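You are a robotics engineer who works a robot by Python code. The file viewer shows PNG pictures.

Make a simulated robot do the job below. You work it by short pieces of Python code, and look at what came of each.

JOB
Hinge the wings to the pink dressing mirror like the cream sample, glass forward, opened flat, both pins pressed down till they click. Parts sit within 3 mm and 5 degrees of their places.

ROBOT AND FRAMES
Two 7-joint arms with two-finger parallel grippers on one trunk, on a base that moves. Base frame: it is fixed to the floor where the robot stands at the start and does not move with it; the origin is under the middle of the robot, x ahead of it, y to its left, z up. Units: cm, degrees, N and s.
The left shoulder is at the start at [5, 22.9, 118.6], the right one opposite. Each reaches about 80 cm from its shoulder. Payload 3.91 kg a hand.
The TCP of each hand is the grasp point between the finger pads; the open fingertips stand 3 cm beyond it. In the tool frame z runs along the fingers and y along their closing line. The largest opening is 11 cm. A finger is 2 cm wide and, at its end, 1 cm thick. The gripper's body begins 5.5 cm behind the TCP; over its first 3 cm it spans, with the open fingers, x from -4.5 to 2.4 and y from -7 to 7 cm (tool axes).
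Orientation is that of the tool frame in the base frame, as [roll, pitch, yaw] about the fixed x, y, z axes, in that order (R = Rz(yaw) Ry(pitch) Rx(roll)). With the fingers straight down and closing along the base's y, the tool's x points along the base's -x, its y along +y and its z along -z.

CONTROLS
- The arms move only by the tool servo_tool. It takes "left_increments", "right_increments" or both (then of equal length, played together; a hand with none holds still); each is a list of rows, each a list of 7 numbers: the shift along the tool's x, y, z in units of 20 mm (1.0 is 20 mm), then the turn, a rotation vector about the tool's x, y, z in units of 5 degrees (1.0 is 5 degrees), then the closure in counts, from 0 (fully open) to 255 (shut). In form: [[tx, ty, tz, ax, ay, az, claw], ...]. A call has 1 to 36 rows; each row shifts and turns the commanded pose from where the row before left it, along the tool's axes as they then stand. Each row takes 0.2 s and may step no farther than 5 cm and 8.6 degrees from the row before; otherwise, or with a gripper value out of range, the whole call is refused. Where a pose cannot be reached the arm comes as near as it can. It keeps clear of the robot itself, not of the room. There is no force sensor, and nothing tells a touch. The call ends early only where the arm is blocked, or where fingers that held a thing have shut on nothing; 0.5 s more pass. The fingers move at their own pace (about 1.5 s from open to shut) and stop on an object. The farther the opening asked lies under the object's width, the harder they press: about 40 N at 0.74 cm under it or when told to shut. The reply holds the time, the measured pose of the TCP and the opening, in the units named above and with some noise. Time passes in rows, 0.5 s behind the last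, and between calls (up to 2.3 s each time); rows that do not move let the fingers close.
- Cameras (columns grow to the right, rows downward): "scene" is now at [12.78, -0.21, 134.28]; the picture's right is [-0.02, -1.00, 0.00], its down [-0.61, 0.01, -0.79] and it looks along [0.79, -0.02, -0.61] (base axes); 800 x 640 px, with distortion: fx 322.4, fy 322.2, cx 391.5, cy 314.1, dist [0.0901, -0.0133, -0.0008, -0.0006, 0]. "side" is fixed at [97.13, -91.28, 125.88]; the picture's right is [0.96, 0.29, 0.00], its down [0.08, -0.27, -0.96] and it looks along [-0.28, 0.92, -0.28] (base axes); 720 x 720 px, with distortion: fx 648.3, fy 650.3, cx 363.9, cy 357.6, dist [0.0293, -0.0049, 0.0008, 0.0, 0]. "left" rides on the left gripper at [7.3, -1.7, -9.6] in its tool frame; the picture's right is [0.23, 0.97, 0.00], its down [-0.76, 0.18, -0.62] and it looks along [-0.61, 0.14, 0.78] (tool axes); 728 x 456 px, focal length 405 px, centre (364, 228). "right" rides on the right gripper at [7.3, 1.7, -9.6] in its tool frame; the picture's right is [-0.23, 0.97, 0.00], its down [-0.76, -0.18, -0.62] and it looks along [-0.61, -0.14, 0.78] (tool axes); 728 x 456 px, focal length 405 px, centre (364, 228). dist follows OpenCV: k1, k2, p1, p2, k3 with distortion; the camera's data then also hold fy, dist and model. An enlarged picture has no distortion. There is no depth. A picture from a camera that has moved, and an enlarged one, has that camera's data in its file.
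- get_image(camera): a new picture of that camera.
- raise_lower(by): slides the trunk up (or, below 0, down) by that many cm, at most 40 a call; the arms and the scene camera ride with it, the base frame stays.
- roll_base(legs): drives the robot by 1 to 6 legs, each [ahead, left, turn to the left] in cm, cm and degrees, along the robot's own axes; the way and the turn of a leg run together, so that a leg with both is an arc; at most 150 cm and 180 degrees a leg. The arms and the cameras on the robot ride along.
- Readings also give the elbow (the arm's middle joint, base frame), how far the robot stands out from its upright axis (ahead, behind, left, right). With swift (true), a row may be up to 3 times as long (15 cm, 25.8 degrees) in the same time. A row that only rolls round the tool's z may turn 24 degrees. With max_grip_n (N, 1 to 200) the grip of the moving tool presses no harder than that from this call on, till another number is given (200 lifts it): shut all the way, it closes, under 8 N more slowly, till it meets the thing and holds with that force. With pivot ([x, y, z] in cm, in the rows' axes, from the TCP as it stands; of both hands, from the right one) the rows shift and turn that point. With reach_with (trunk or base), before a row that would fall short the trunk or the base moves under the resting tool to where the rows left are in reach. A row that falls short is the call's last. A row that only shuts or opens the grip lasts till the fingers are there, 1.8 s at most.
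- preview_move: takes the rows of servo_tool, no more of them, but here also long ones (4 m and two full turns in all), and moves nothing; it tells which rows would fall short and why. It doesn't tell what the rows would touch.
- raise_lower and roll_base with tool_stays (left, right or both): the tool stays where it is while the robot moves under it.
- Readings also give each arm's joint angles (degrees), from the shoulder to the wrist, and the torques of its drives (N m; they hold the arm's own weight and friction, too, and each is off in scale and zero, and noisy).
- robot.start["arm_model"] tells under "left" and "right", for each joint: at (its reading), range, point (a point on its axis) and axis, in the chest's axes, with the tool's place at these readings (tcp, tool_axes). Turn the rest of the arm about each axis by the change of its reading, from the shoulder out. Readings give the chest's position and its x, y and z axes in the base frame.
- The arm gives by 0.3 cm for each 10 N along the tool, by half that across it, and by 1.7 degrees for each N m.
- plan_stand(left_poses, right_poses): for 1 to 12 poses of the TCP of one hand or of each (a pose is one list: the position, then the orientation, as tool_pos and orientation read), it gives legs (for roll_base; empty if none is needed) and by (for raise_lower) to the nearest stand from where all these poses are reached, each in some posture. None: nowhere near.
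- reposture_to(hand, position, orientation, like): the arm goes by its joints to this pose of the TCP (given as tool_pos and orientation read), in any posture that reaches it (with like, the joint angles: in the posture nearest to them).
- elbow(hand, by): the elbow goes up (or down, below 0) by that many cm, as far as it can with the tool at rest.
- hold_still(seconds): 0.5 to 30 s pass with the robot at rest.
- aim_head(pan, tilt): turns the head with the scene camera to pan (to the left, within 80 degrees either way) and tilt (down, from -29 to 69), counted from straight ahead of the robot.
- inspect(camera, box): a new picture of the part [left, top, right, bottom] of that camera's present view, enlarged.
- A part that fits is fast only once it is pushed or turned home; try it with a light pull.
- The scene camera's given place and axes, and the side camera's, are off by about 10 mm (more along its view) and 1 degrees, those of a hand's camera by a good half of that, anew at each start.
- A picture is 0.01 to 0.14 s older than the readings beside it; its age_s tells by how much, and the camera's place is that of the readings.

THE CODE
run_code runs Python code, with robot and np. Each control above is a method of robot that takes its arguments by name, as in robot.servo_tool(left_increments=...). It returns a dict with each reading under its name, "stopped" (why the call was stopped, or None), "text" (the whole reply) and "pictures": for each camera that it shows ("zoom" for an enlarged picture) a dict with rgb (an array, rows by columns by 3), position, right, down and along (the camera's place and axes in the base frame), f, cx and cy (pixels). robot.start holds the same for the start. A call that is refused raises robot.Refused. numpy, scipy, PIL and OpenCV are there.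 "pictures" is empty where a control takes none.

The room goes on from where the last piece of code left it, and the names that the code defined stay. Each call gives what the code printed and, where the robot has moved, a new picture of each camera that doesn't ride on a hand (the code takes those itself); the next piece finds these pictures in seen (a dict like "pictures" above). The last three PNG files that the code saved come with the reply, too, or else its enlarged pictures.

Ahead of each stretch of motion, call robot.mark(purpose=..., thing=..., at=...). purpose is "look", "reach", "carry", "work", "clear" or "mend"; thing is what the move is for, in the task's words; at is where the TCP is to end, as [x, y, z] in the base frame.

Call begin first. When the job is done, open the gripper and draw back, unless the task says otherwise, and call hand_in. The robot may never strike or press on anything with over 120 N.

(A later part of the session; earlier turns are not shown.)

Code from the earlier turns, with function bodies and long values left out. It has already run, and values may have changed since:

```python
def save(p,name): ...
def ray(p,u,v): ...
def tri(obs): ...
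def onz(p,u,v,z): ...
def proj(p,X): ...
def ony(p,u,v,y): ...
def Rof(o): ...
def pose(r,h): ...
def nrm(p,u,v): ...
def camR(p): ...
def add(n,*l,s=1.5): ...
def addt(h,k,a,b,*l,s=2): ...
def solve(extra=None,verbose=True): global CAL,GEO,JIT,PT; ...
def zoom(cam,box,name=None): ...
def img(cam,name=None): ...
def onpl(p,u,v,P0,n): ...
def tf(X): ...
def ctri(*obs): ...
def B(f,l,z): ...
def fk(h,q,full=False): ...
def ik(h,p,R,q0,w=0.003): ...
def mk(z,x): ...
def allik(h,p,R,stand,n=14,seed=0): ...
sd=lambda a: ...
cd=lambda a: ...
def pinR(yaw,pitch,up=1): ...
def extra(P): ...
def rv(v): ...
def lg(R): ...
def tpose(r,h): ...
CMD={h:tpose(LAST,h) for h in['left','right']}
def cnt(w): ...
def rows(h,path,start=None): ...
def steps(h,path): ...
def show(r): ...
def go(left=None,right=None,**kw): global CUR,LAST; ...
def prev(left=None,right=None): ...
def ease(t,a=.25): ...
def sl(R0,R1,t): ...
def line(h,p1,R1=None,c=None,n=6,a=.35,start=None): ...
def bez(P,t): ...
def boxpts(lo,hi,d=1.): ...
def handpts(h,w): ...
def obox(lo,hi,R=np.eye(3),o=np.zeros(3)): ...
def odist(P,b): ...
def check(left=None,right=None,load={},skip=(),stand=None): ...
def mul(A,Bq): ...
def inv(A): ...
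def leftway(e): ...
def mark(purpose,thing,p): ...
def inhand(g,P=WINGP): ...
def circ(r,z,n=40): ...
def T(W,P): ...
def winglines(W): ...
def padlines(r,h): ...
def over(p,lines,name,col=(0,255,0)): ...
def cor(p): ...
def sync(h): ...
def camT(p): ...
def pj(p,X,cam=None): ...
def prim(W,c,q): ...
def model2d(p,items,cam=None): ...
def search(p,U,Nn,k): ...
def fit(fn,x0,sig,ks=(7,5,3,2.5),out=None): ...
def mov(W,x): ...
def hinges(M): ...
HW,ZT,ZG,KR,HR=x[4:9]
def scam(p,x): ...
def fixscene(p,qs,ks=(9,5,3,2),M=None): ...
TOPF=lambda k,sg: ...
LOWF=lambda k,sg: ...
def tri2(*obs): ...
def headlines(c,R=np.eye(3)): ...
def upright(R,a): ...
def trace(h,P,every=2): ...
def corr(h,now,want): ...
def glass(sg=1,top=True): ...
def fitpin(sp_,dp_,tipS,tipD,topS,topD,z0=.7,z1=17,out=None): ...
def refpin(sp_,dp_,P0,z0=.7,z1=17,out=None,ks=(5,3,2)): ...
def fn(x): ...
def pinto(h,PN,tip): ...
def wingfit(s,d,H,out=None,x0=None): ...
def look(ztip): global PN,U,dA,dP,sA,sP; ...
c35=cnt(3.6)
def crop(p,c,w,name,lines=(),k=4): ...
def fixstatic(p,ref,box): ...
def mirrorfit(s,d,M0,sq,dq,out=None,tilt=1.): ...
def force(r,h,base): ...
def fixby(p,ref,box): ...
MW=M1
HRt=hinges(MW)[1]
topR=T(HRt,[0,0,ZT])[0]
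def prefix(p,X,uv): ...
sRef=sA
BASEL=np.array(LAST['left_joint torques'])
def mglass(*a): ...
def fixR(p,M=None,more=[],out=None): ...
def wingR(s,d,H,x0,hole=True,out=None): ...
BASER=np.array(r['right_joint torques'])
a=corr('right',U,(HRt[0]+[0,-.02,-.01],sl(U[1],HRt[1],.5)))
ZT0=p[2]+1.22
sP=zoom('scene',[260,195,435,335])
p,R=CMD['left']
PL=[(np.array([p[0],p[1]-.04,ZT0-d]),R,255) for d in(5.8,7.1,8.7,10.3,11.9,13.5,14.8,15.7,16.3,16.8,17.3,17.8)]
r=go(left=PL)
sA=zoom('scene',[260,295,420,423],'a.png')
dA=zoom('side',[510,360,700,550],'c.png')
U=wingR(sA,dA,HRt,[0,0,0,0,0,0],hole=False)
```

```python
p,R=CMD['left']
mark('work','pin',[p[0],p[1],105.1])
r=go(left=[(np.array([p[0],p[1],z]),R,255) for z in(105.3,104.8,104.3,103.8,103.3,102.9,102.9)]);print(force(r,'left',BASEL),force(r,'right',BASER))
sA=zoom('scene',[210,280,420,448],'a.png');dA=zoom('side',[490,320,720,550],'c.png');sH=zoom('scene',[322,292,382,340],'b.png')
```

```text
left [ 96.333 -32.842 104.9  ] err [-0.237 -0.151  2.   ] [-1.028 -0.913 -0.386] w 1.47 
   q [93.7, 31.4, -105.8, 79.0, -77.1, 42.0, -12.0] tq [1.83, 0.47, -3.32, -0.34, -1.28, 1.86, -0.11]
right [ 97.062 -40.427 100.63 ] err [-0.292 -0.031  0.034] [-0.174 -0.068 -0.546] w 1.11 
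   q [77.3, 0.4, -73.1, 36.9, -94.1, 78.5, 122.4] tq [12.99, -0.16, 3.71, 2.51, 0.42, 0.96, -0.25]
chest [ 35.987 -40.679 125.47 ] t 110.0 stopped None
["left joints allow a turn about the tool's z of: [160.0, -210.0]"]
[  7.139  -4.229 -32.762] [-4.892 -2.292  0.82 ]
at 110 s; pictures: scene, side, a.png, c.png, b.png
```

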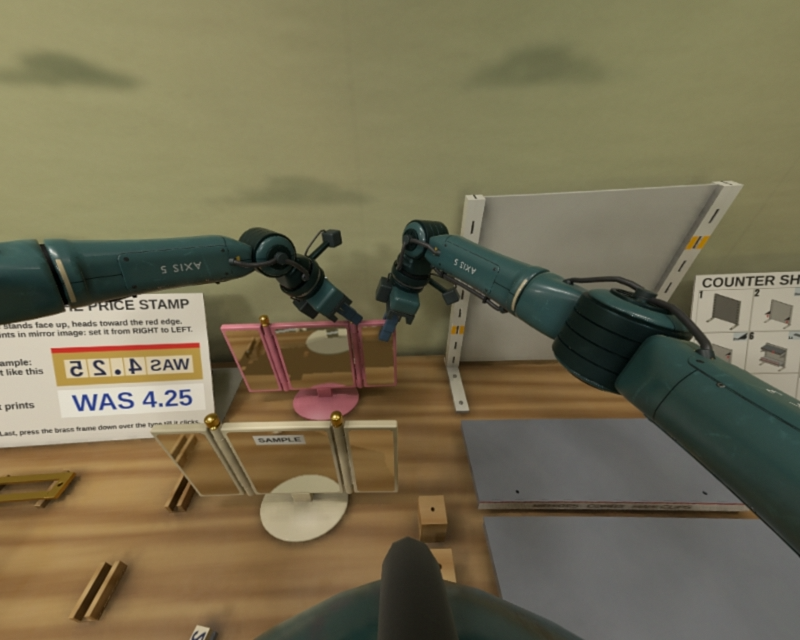

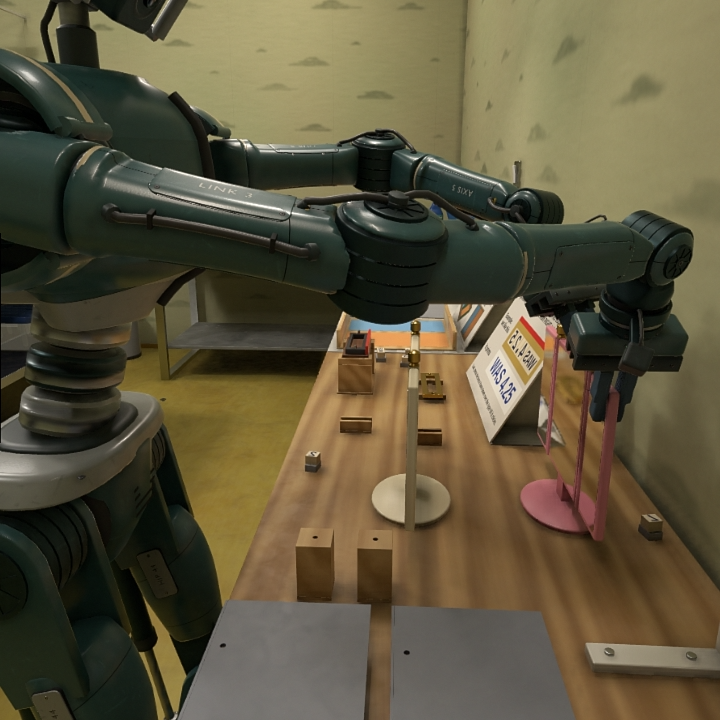

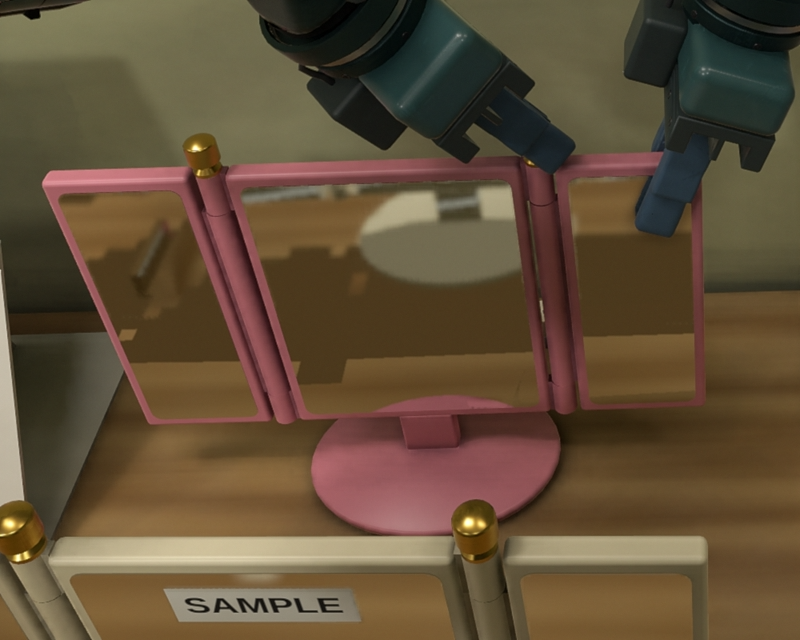

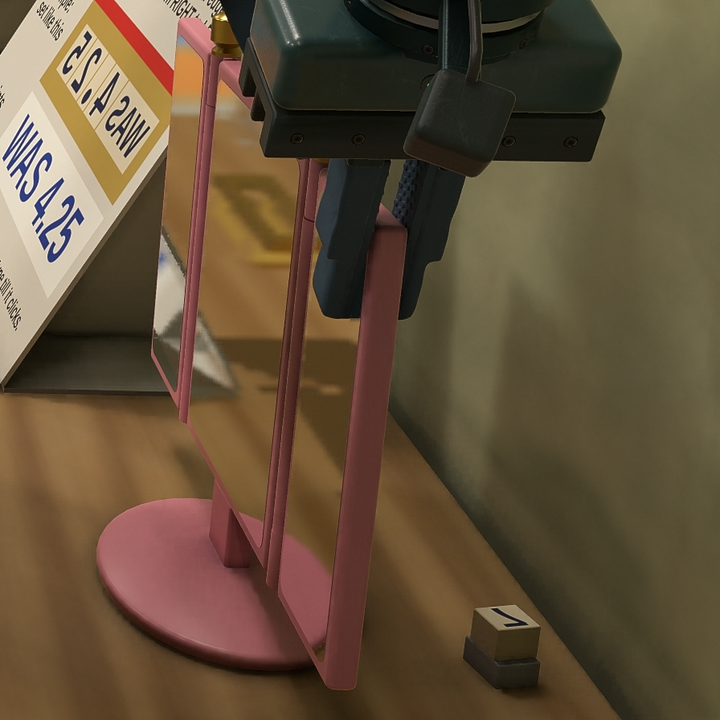

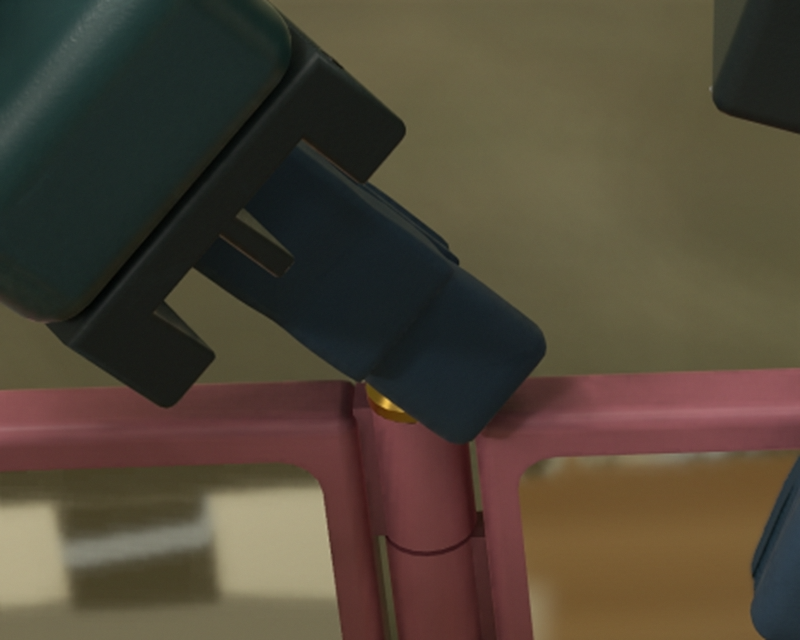

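```python
r=go(left=[(np.array([p[0],p[1],z]),R,255) for z in(103.4,104.0,104.5,104.8,104.95)]);print(force(r,'left',BASEL),force(r,'right',BASER))
sH=zoom('scene',[322,292,382,340],'b.png');dH=zoom('side',[560,350,620,410],'c.png')
```

```text
left [ 96.634 -32.836 105.   ] err [ 0.064 -0.145  0.05 ] [-0.429 -0.198 -0.456] w 1.47 
   q [94.2, 31.2, -105.8, 78.9, -76.9, 43.3, -11.7] tq [26.04, 0.29, 5.8, -1.82, -0.46, -0.55, 0.01]
right [ 97.122 -40.473 100.65 ] err [-0.232 -0.077  0.054] [-0.175  0.119  0.023] w 1.11 
   q [77.4, 0.5, -73.0, 37.4, -94.0, 78.7, 122.1] tq [12.95, 0.22, 3.99, 1.6, 0.22, 0.16, -0.12]
chest [ 36.29  -40.705 125.51 ] t 111.2 stopped None
["left joints allow a turn about the tool's z of: [160.0, -210.0]"]
[-0.968  3.819  4.133] [-0.933 -0.836 -0.816]
at 111 s; pictures: scene, side, b.png, c.png
```

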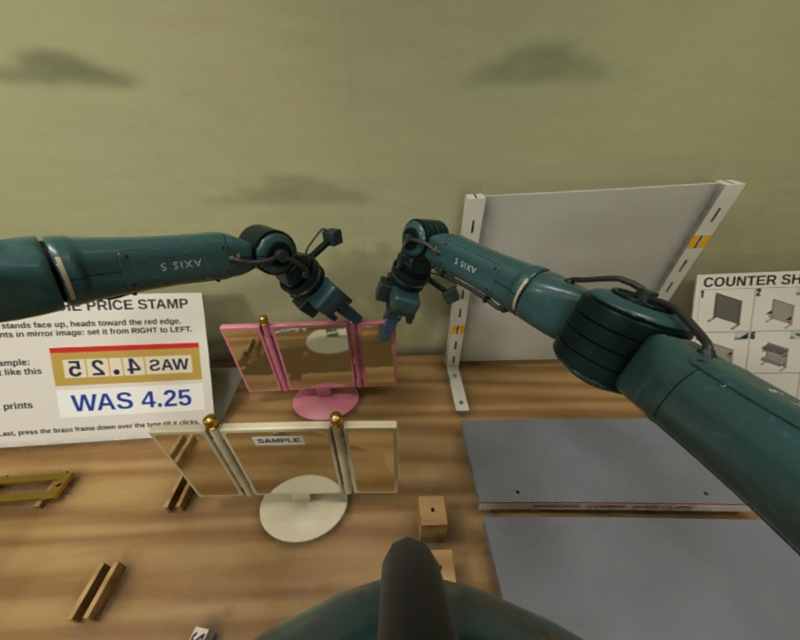

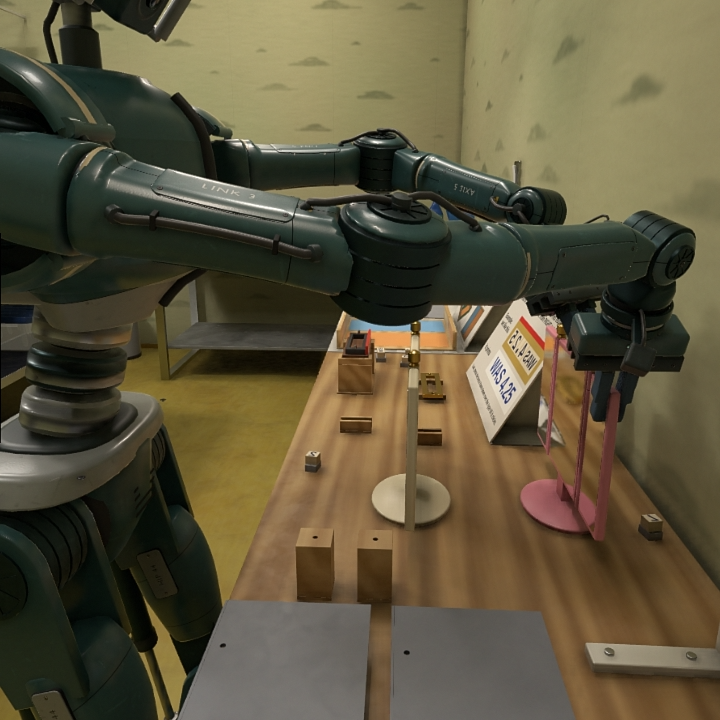

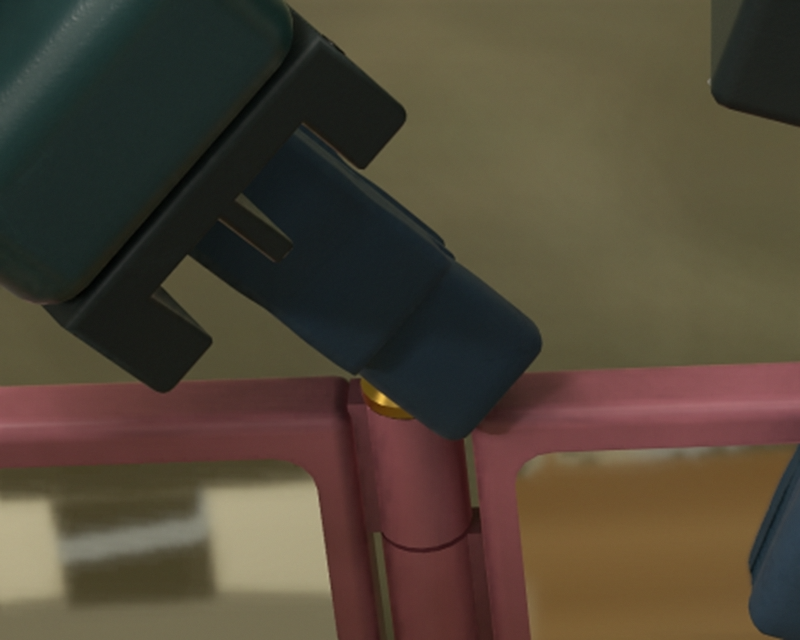

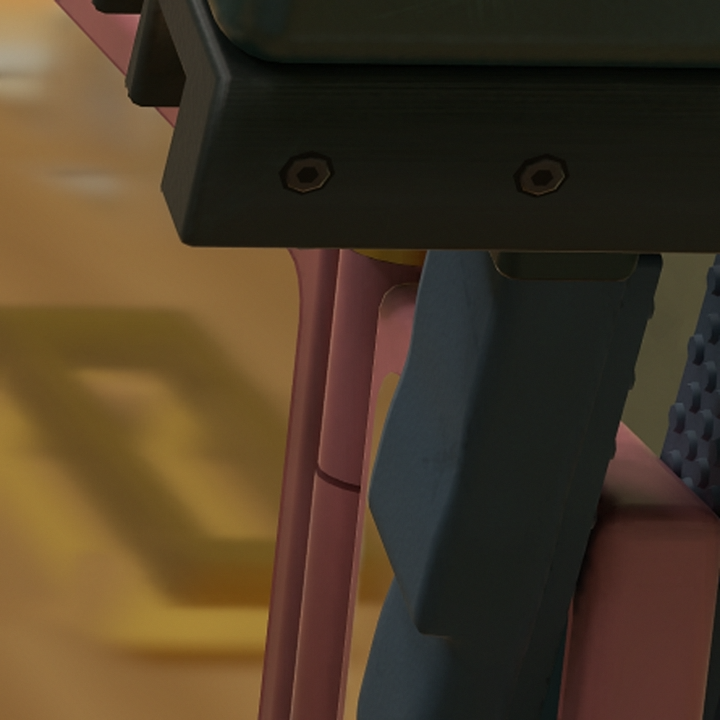

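```python
p,R=CMD['left'];mark('clear','pin',p-4*R[:,2])
PL=[(p,R,c35)]+[(p-R[:,2]*d+[0,0,d*.2],R,c35) for d in(.4,1.4,2.8,3.8)];PL.append(PL[-1])
PR=[(*CMD['right'],255)]*5+[(*CMD['right'],c35)]
r=go(PL,PR)
sA=zoom('scene',[260,295,420,423],'a.png');dA=zoom('side',[510,360,700,550],'c.png')
fixR(sA);U=wingR(sA,dA,HRt,[0,0,0,0,0,0],hole=False)
q0,Q0=CMD['left'];p0,R0=CMD['right'];N=12;t=np.arange(1,N+1)/N
PL=[(bez([q0,q0-8*Q0[:,2],[82,-20,119]],e),Q0,c35) for e in ease(t,.35)]
PR=[(bez([p0,p0-10*R0[:,2],p0-17*R0[:,2],[81,-52,117]],e),R0,c35) for e in ease(t,.35)]
check(PL,PR);prev(PL,PR);print([x[0].round(1) for x in PR])
```

```text
left [ 95.384 -30.938 109.23 ] err [0.034 0.01  0.371] [ 0.006 -0.298 -0.332] w 3.58 
   q [100.2, 35.5, -106.2, 84.0, -74.6, 47.1, -11.0] tq [21.64, -1.52, 5.47, -1.14, 0.17, -0.5, 0.01]
right [ 97.108 -40.449 100.66 ] err [-0.246 -0.053  0.064] [-0.073 -0.068 -0.046] w 3.58 
   q [77.4, 0.7, -73.0, 37.7, -94.1, 78.7, 122.2] tq [12.77, 0.14, 3.83, 1.48, 0.16, -0.03, 0.05]
chest [ 36.137 -40.779 125.41 ] t 113.4 stopped None
["left joints allow a turn about the tool's z of: [160.0, -210.0]", "right joints allow a turn about the tool's z of: [50.0, -290.0]"]
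fit med 0.47 n 114 of 120 sd [0.016 0.012 0.064]
scene fix [-0.036 -0.13   0.022]
fit med 0.25 n 132 of 148 sd [0.01  0.011 0.018 0.133 0.064 0.116]
wing [ 0.003 -0.073 -0.094] [0.205 0.043 0.028] top [ 0.008 -0.098] bot [-0.002 -0.048]
{('left', 'mirror'): (4.1, 0), ('right', 'mirror'): (4.2, 0), ('left', 'rightall'): (4.1, 0), ('leftall', 'right'): (4.1, 0)}
{'left': array([ 117.,   67., -104.,  115.,  -72.,   62.,   -8.]), 'right': array([ 83.,  38., -63., 102., -82.,  95., 153.])}
left steps (np.float64(2.87), np.float64(0.0))
right steps (np.float64(3.84), np.float64(0.0))
every row is in reach
[array([ 97.4, -40.6, 101. ]), array([ 97.3, -41. , 102.3]), array([ 97.3, -41.8, 104.3]), array([ 97.1, -42.8, 106.9]), array([ 96.5, -44.1, 109.7]), array([ 95.3, -45.4, 112.1]), array([ 93.3, -46.8, 114.1]), array([ 90.3, -48.3, 115.6]), array([ 86.9, -49.8, 116.5]), array([ 83.8, -51. , 116.8]), array([ 81.7, -51.7, 117. ]), array([ 81., -52., 117.])]
at 113 s; pictures: scene, side, a.png, c.png
```

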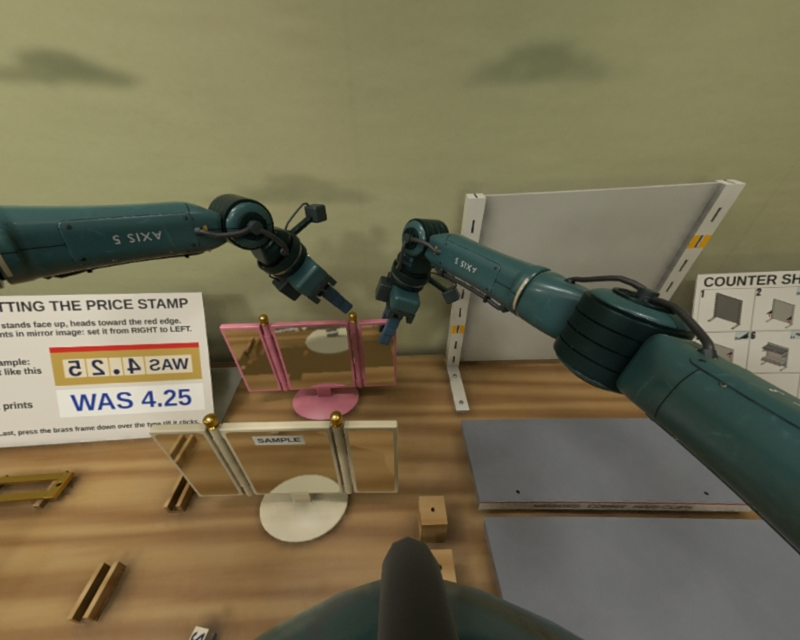

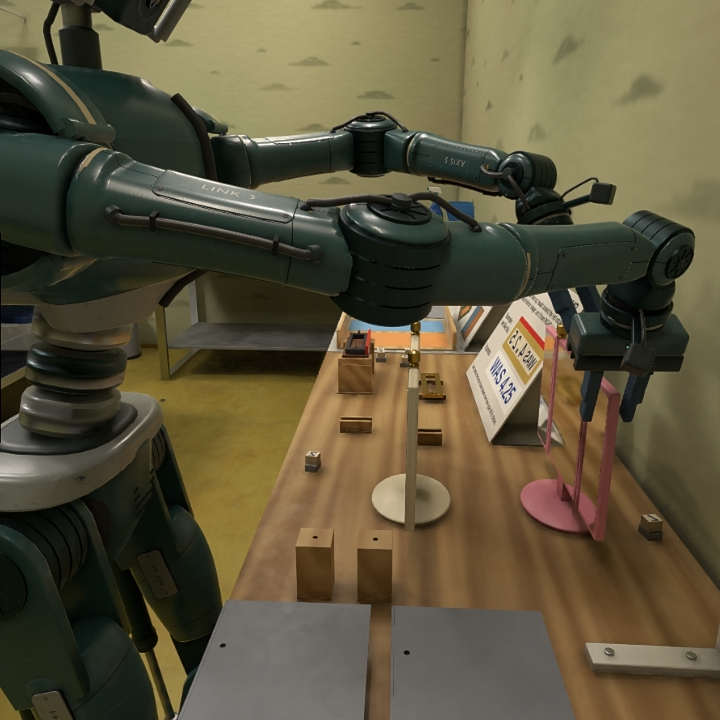

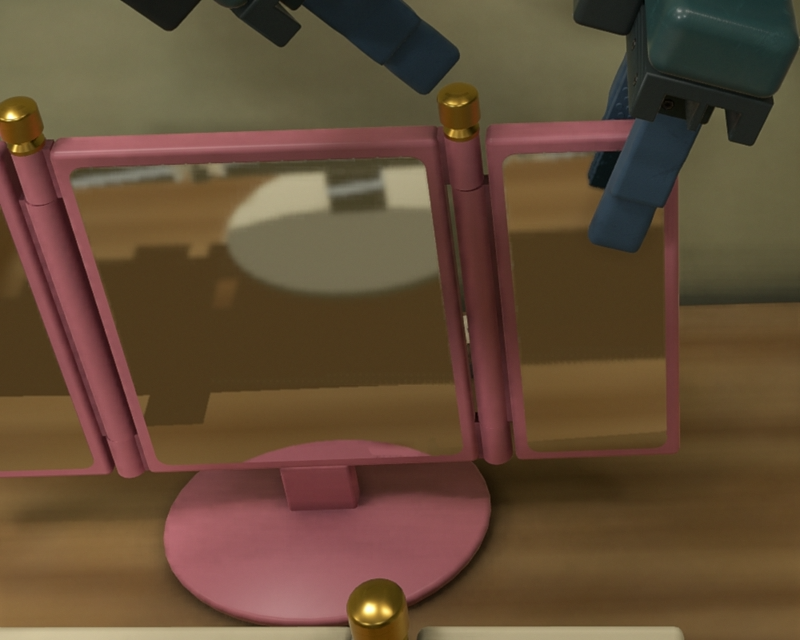

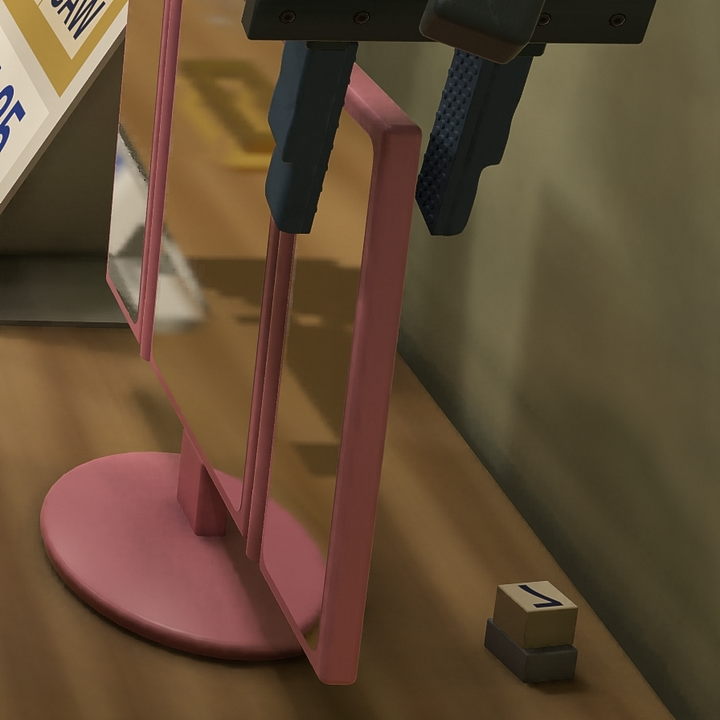

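```python
mark('clear','wing',[81,-52,117])
r=go(PL,PR)
sA=zoom('scene',[260,295,420,423]);sF=zoom('scene',[210,280,420,448],'a.png');dF=zoom('side',[480,310,720,550],'b.png');dH=zoom('side',[535,312,625,402],'c.png')
dA=zoom('side',[510,360,700,550]);dAL=zoom('side',[500,320,640,470])
fixR(sA);UR=wingR(sA,dA,HRt,[0]*6,hole=False);ULf=wingfit(sF,dAL,hinges(MW)[0])
for H in hinges(MW):
    x=fit(lambda x:[(dH,[((H[0]+[x[1],0,0],H[1]),('arc',KR,ZT+x[0],-70,70))],None)],[0,0],np.array([.1,.03]),ks=(4,3,2));print('collar gap',x)
```

```text
left [ 82.007 -20.098 119.16 ] err [ 0.007 -0.098  0.16 ] [ 0.006 -0.298 -0.332] w 3.58 
   q [116.8, 66.4, -103.5, 114.4, -71.4, 62.0, -8.1] tq [13.77, -4.4, 4.85, -1.33, 0.05, -0.57, -0.03]
right [ 80.736 -52.292 117.12 ] err [-0.264 -0.292  0.12 ] [-0.073 -0.068 -0.046] w 3.58 
   q [82.9, 38.9, -63.2, 102.7, -81.3, 94.9, 153.5] tq [9.7, 0.99, 5.58, -0.32, 0.15, -0.06, 0.0]
chest [ 36.137 -40.779 125.41 ] t 116.4 stopped None
["left joints allow a turn about the tool's z of: [160.0, -180.0]", "right joints allow a turn about the tool's z of: [20.0, -320.0]"]
fit med 0.28 n 112 of 120 sd [0.018 0.013 0.07 ]
scene fix [-0.037 -0.137  0.017]
fit med 0.25 n 136 of 148 sd [0.009 0.011 0.022 0.121 0.077 0.117]
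wing [-0.001 -0.082 -0.07 ] [ 0.243  0.032 -0.085] top [ 0.002 -0.111] bot [-0.005 -0.052]
fit med 0.26 n 138 of 142 sd [0.01  0.018 0.024 0.169 0.076 0.115]
wing [-0.011 -0.005 -0.029] [-0.566  0.075 -0.27 ] top [-0.002  0.064] bot [-0.02  -0.074]
fit med 0.1 n 15 of 16 sd [0.007 0.028]
collar gap [0.004 0.012]
fit med 0.26 n 16 of 16 sd [0.007 0.017]
collar gap [-0.03   0.029]
at 116 s; pictures: scene, side, a.png, b.png, c.png
```

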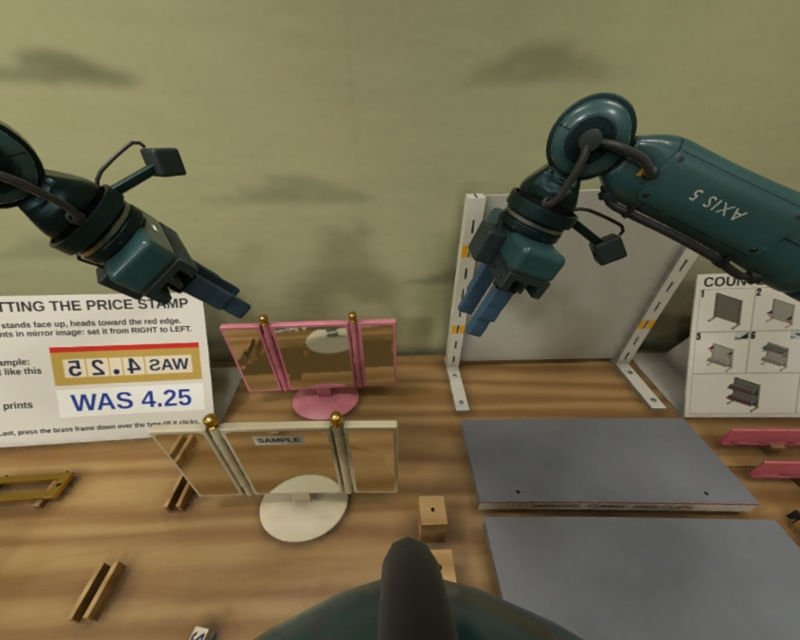

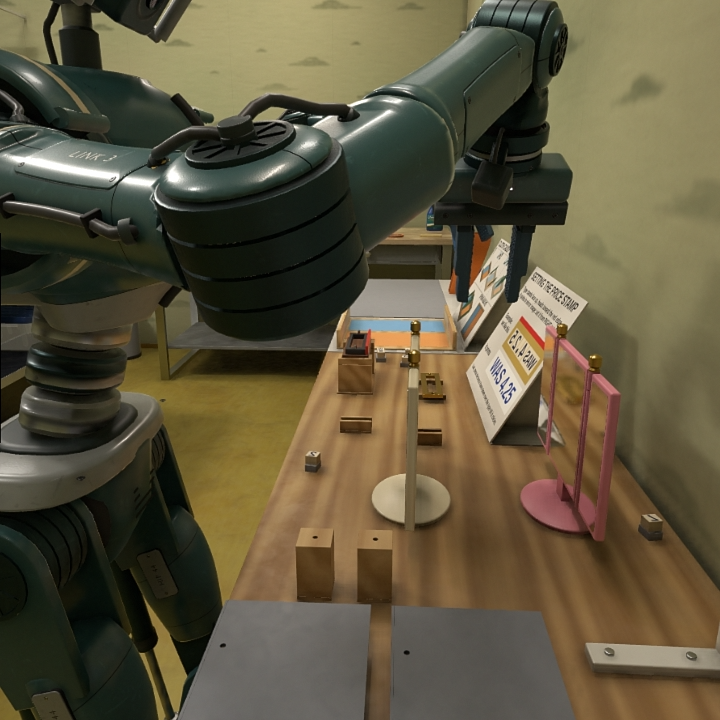

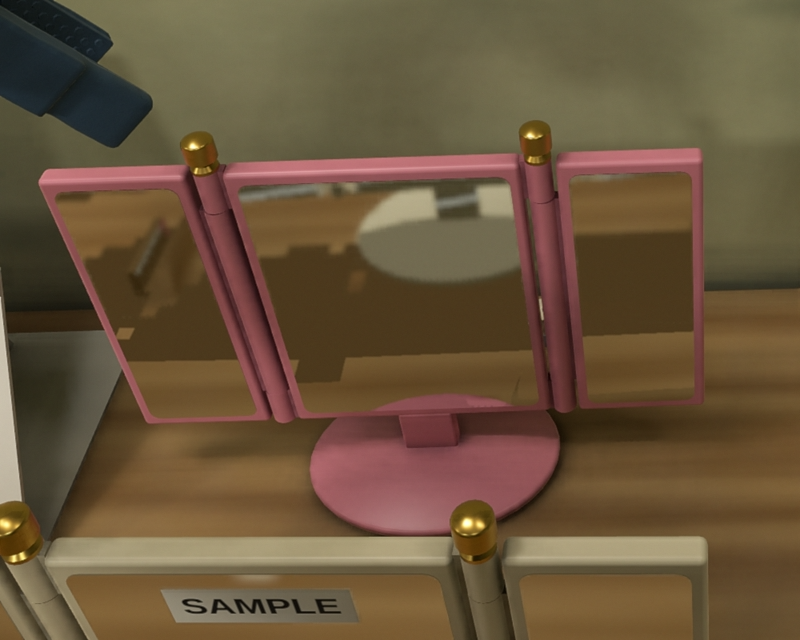

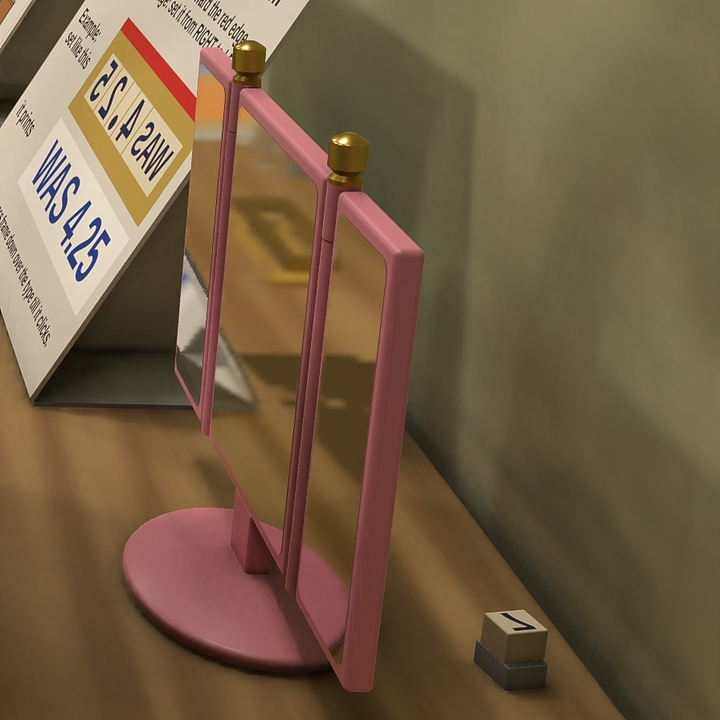

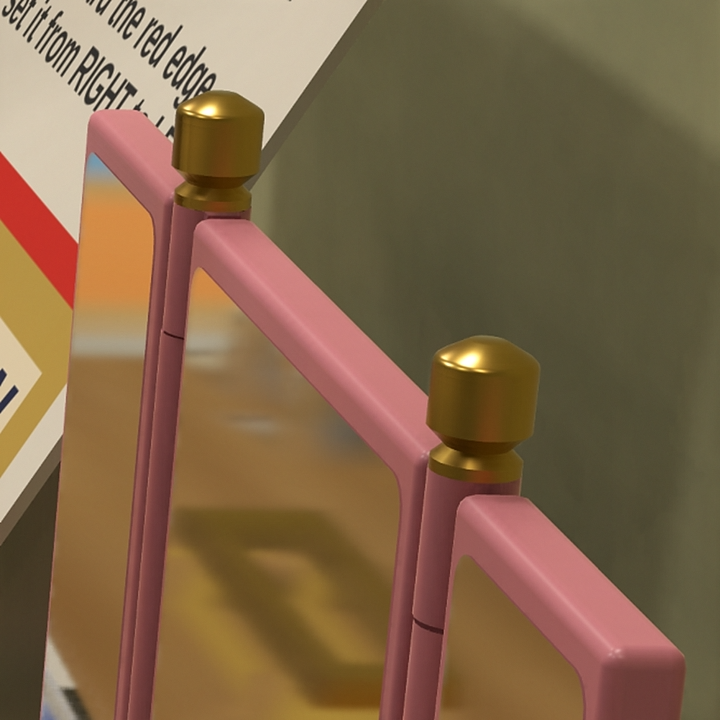

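Request:
hand_in()

```text
Handed in.
```

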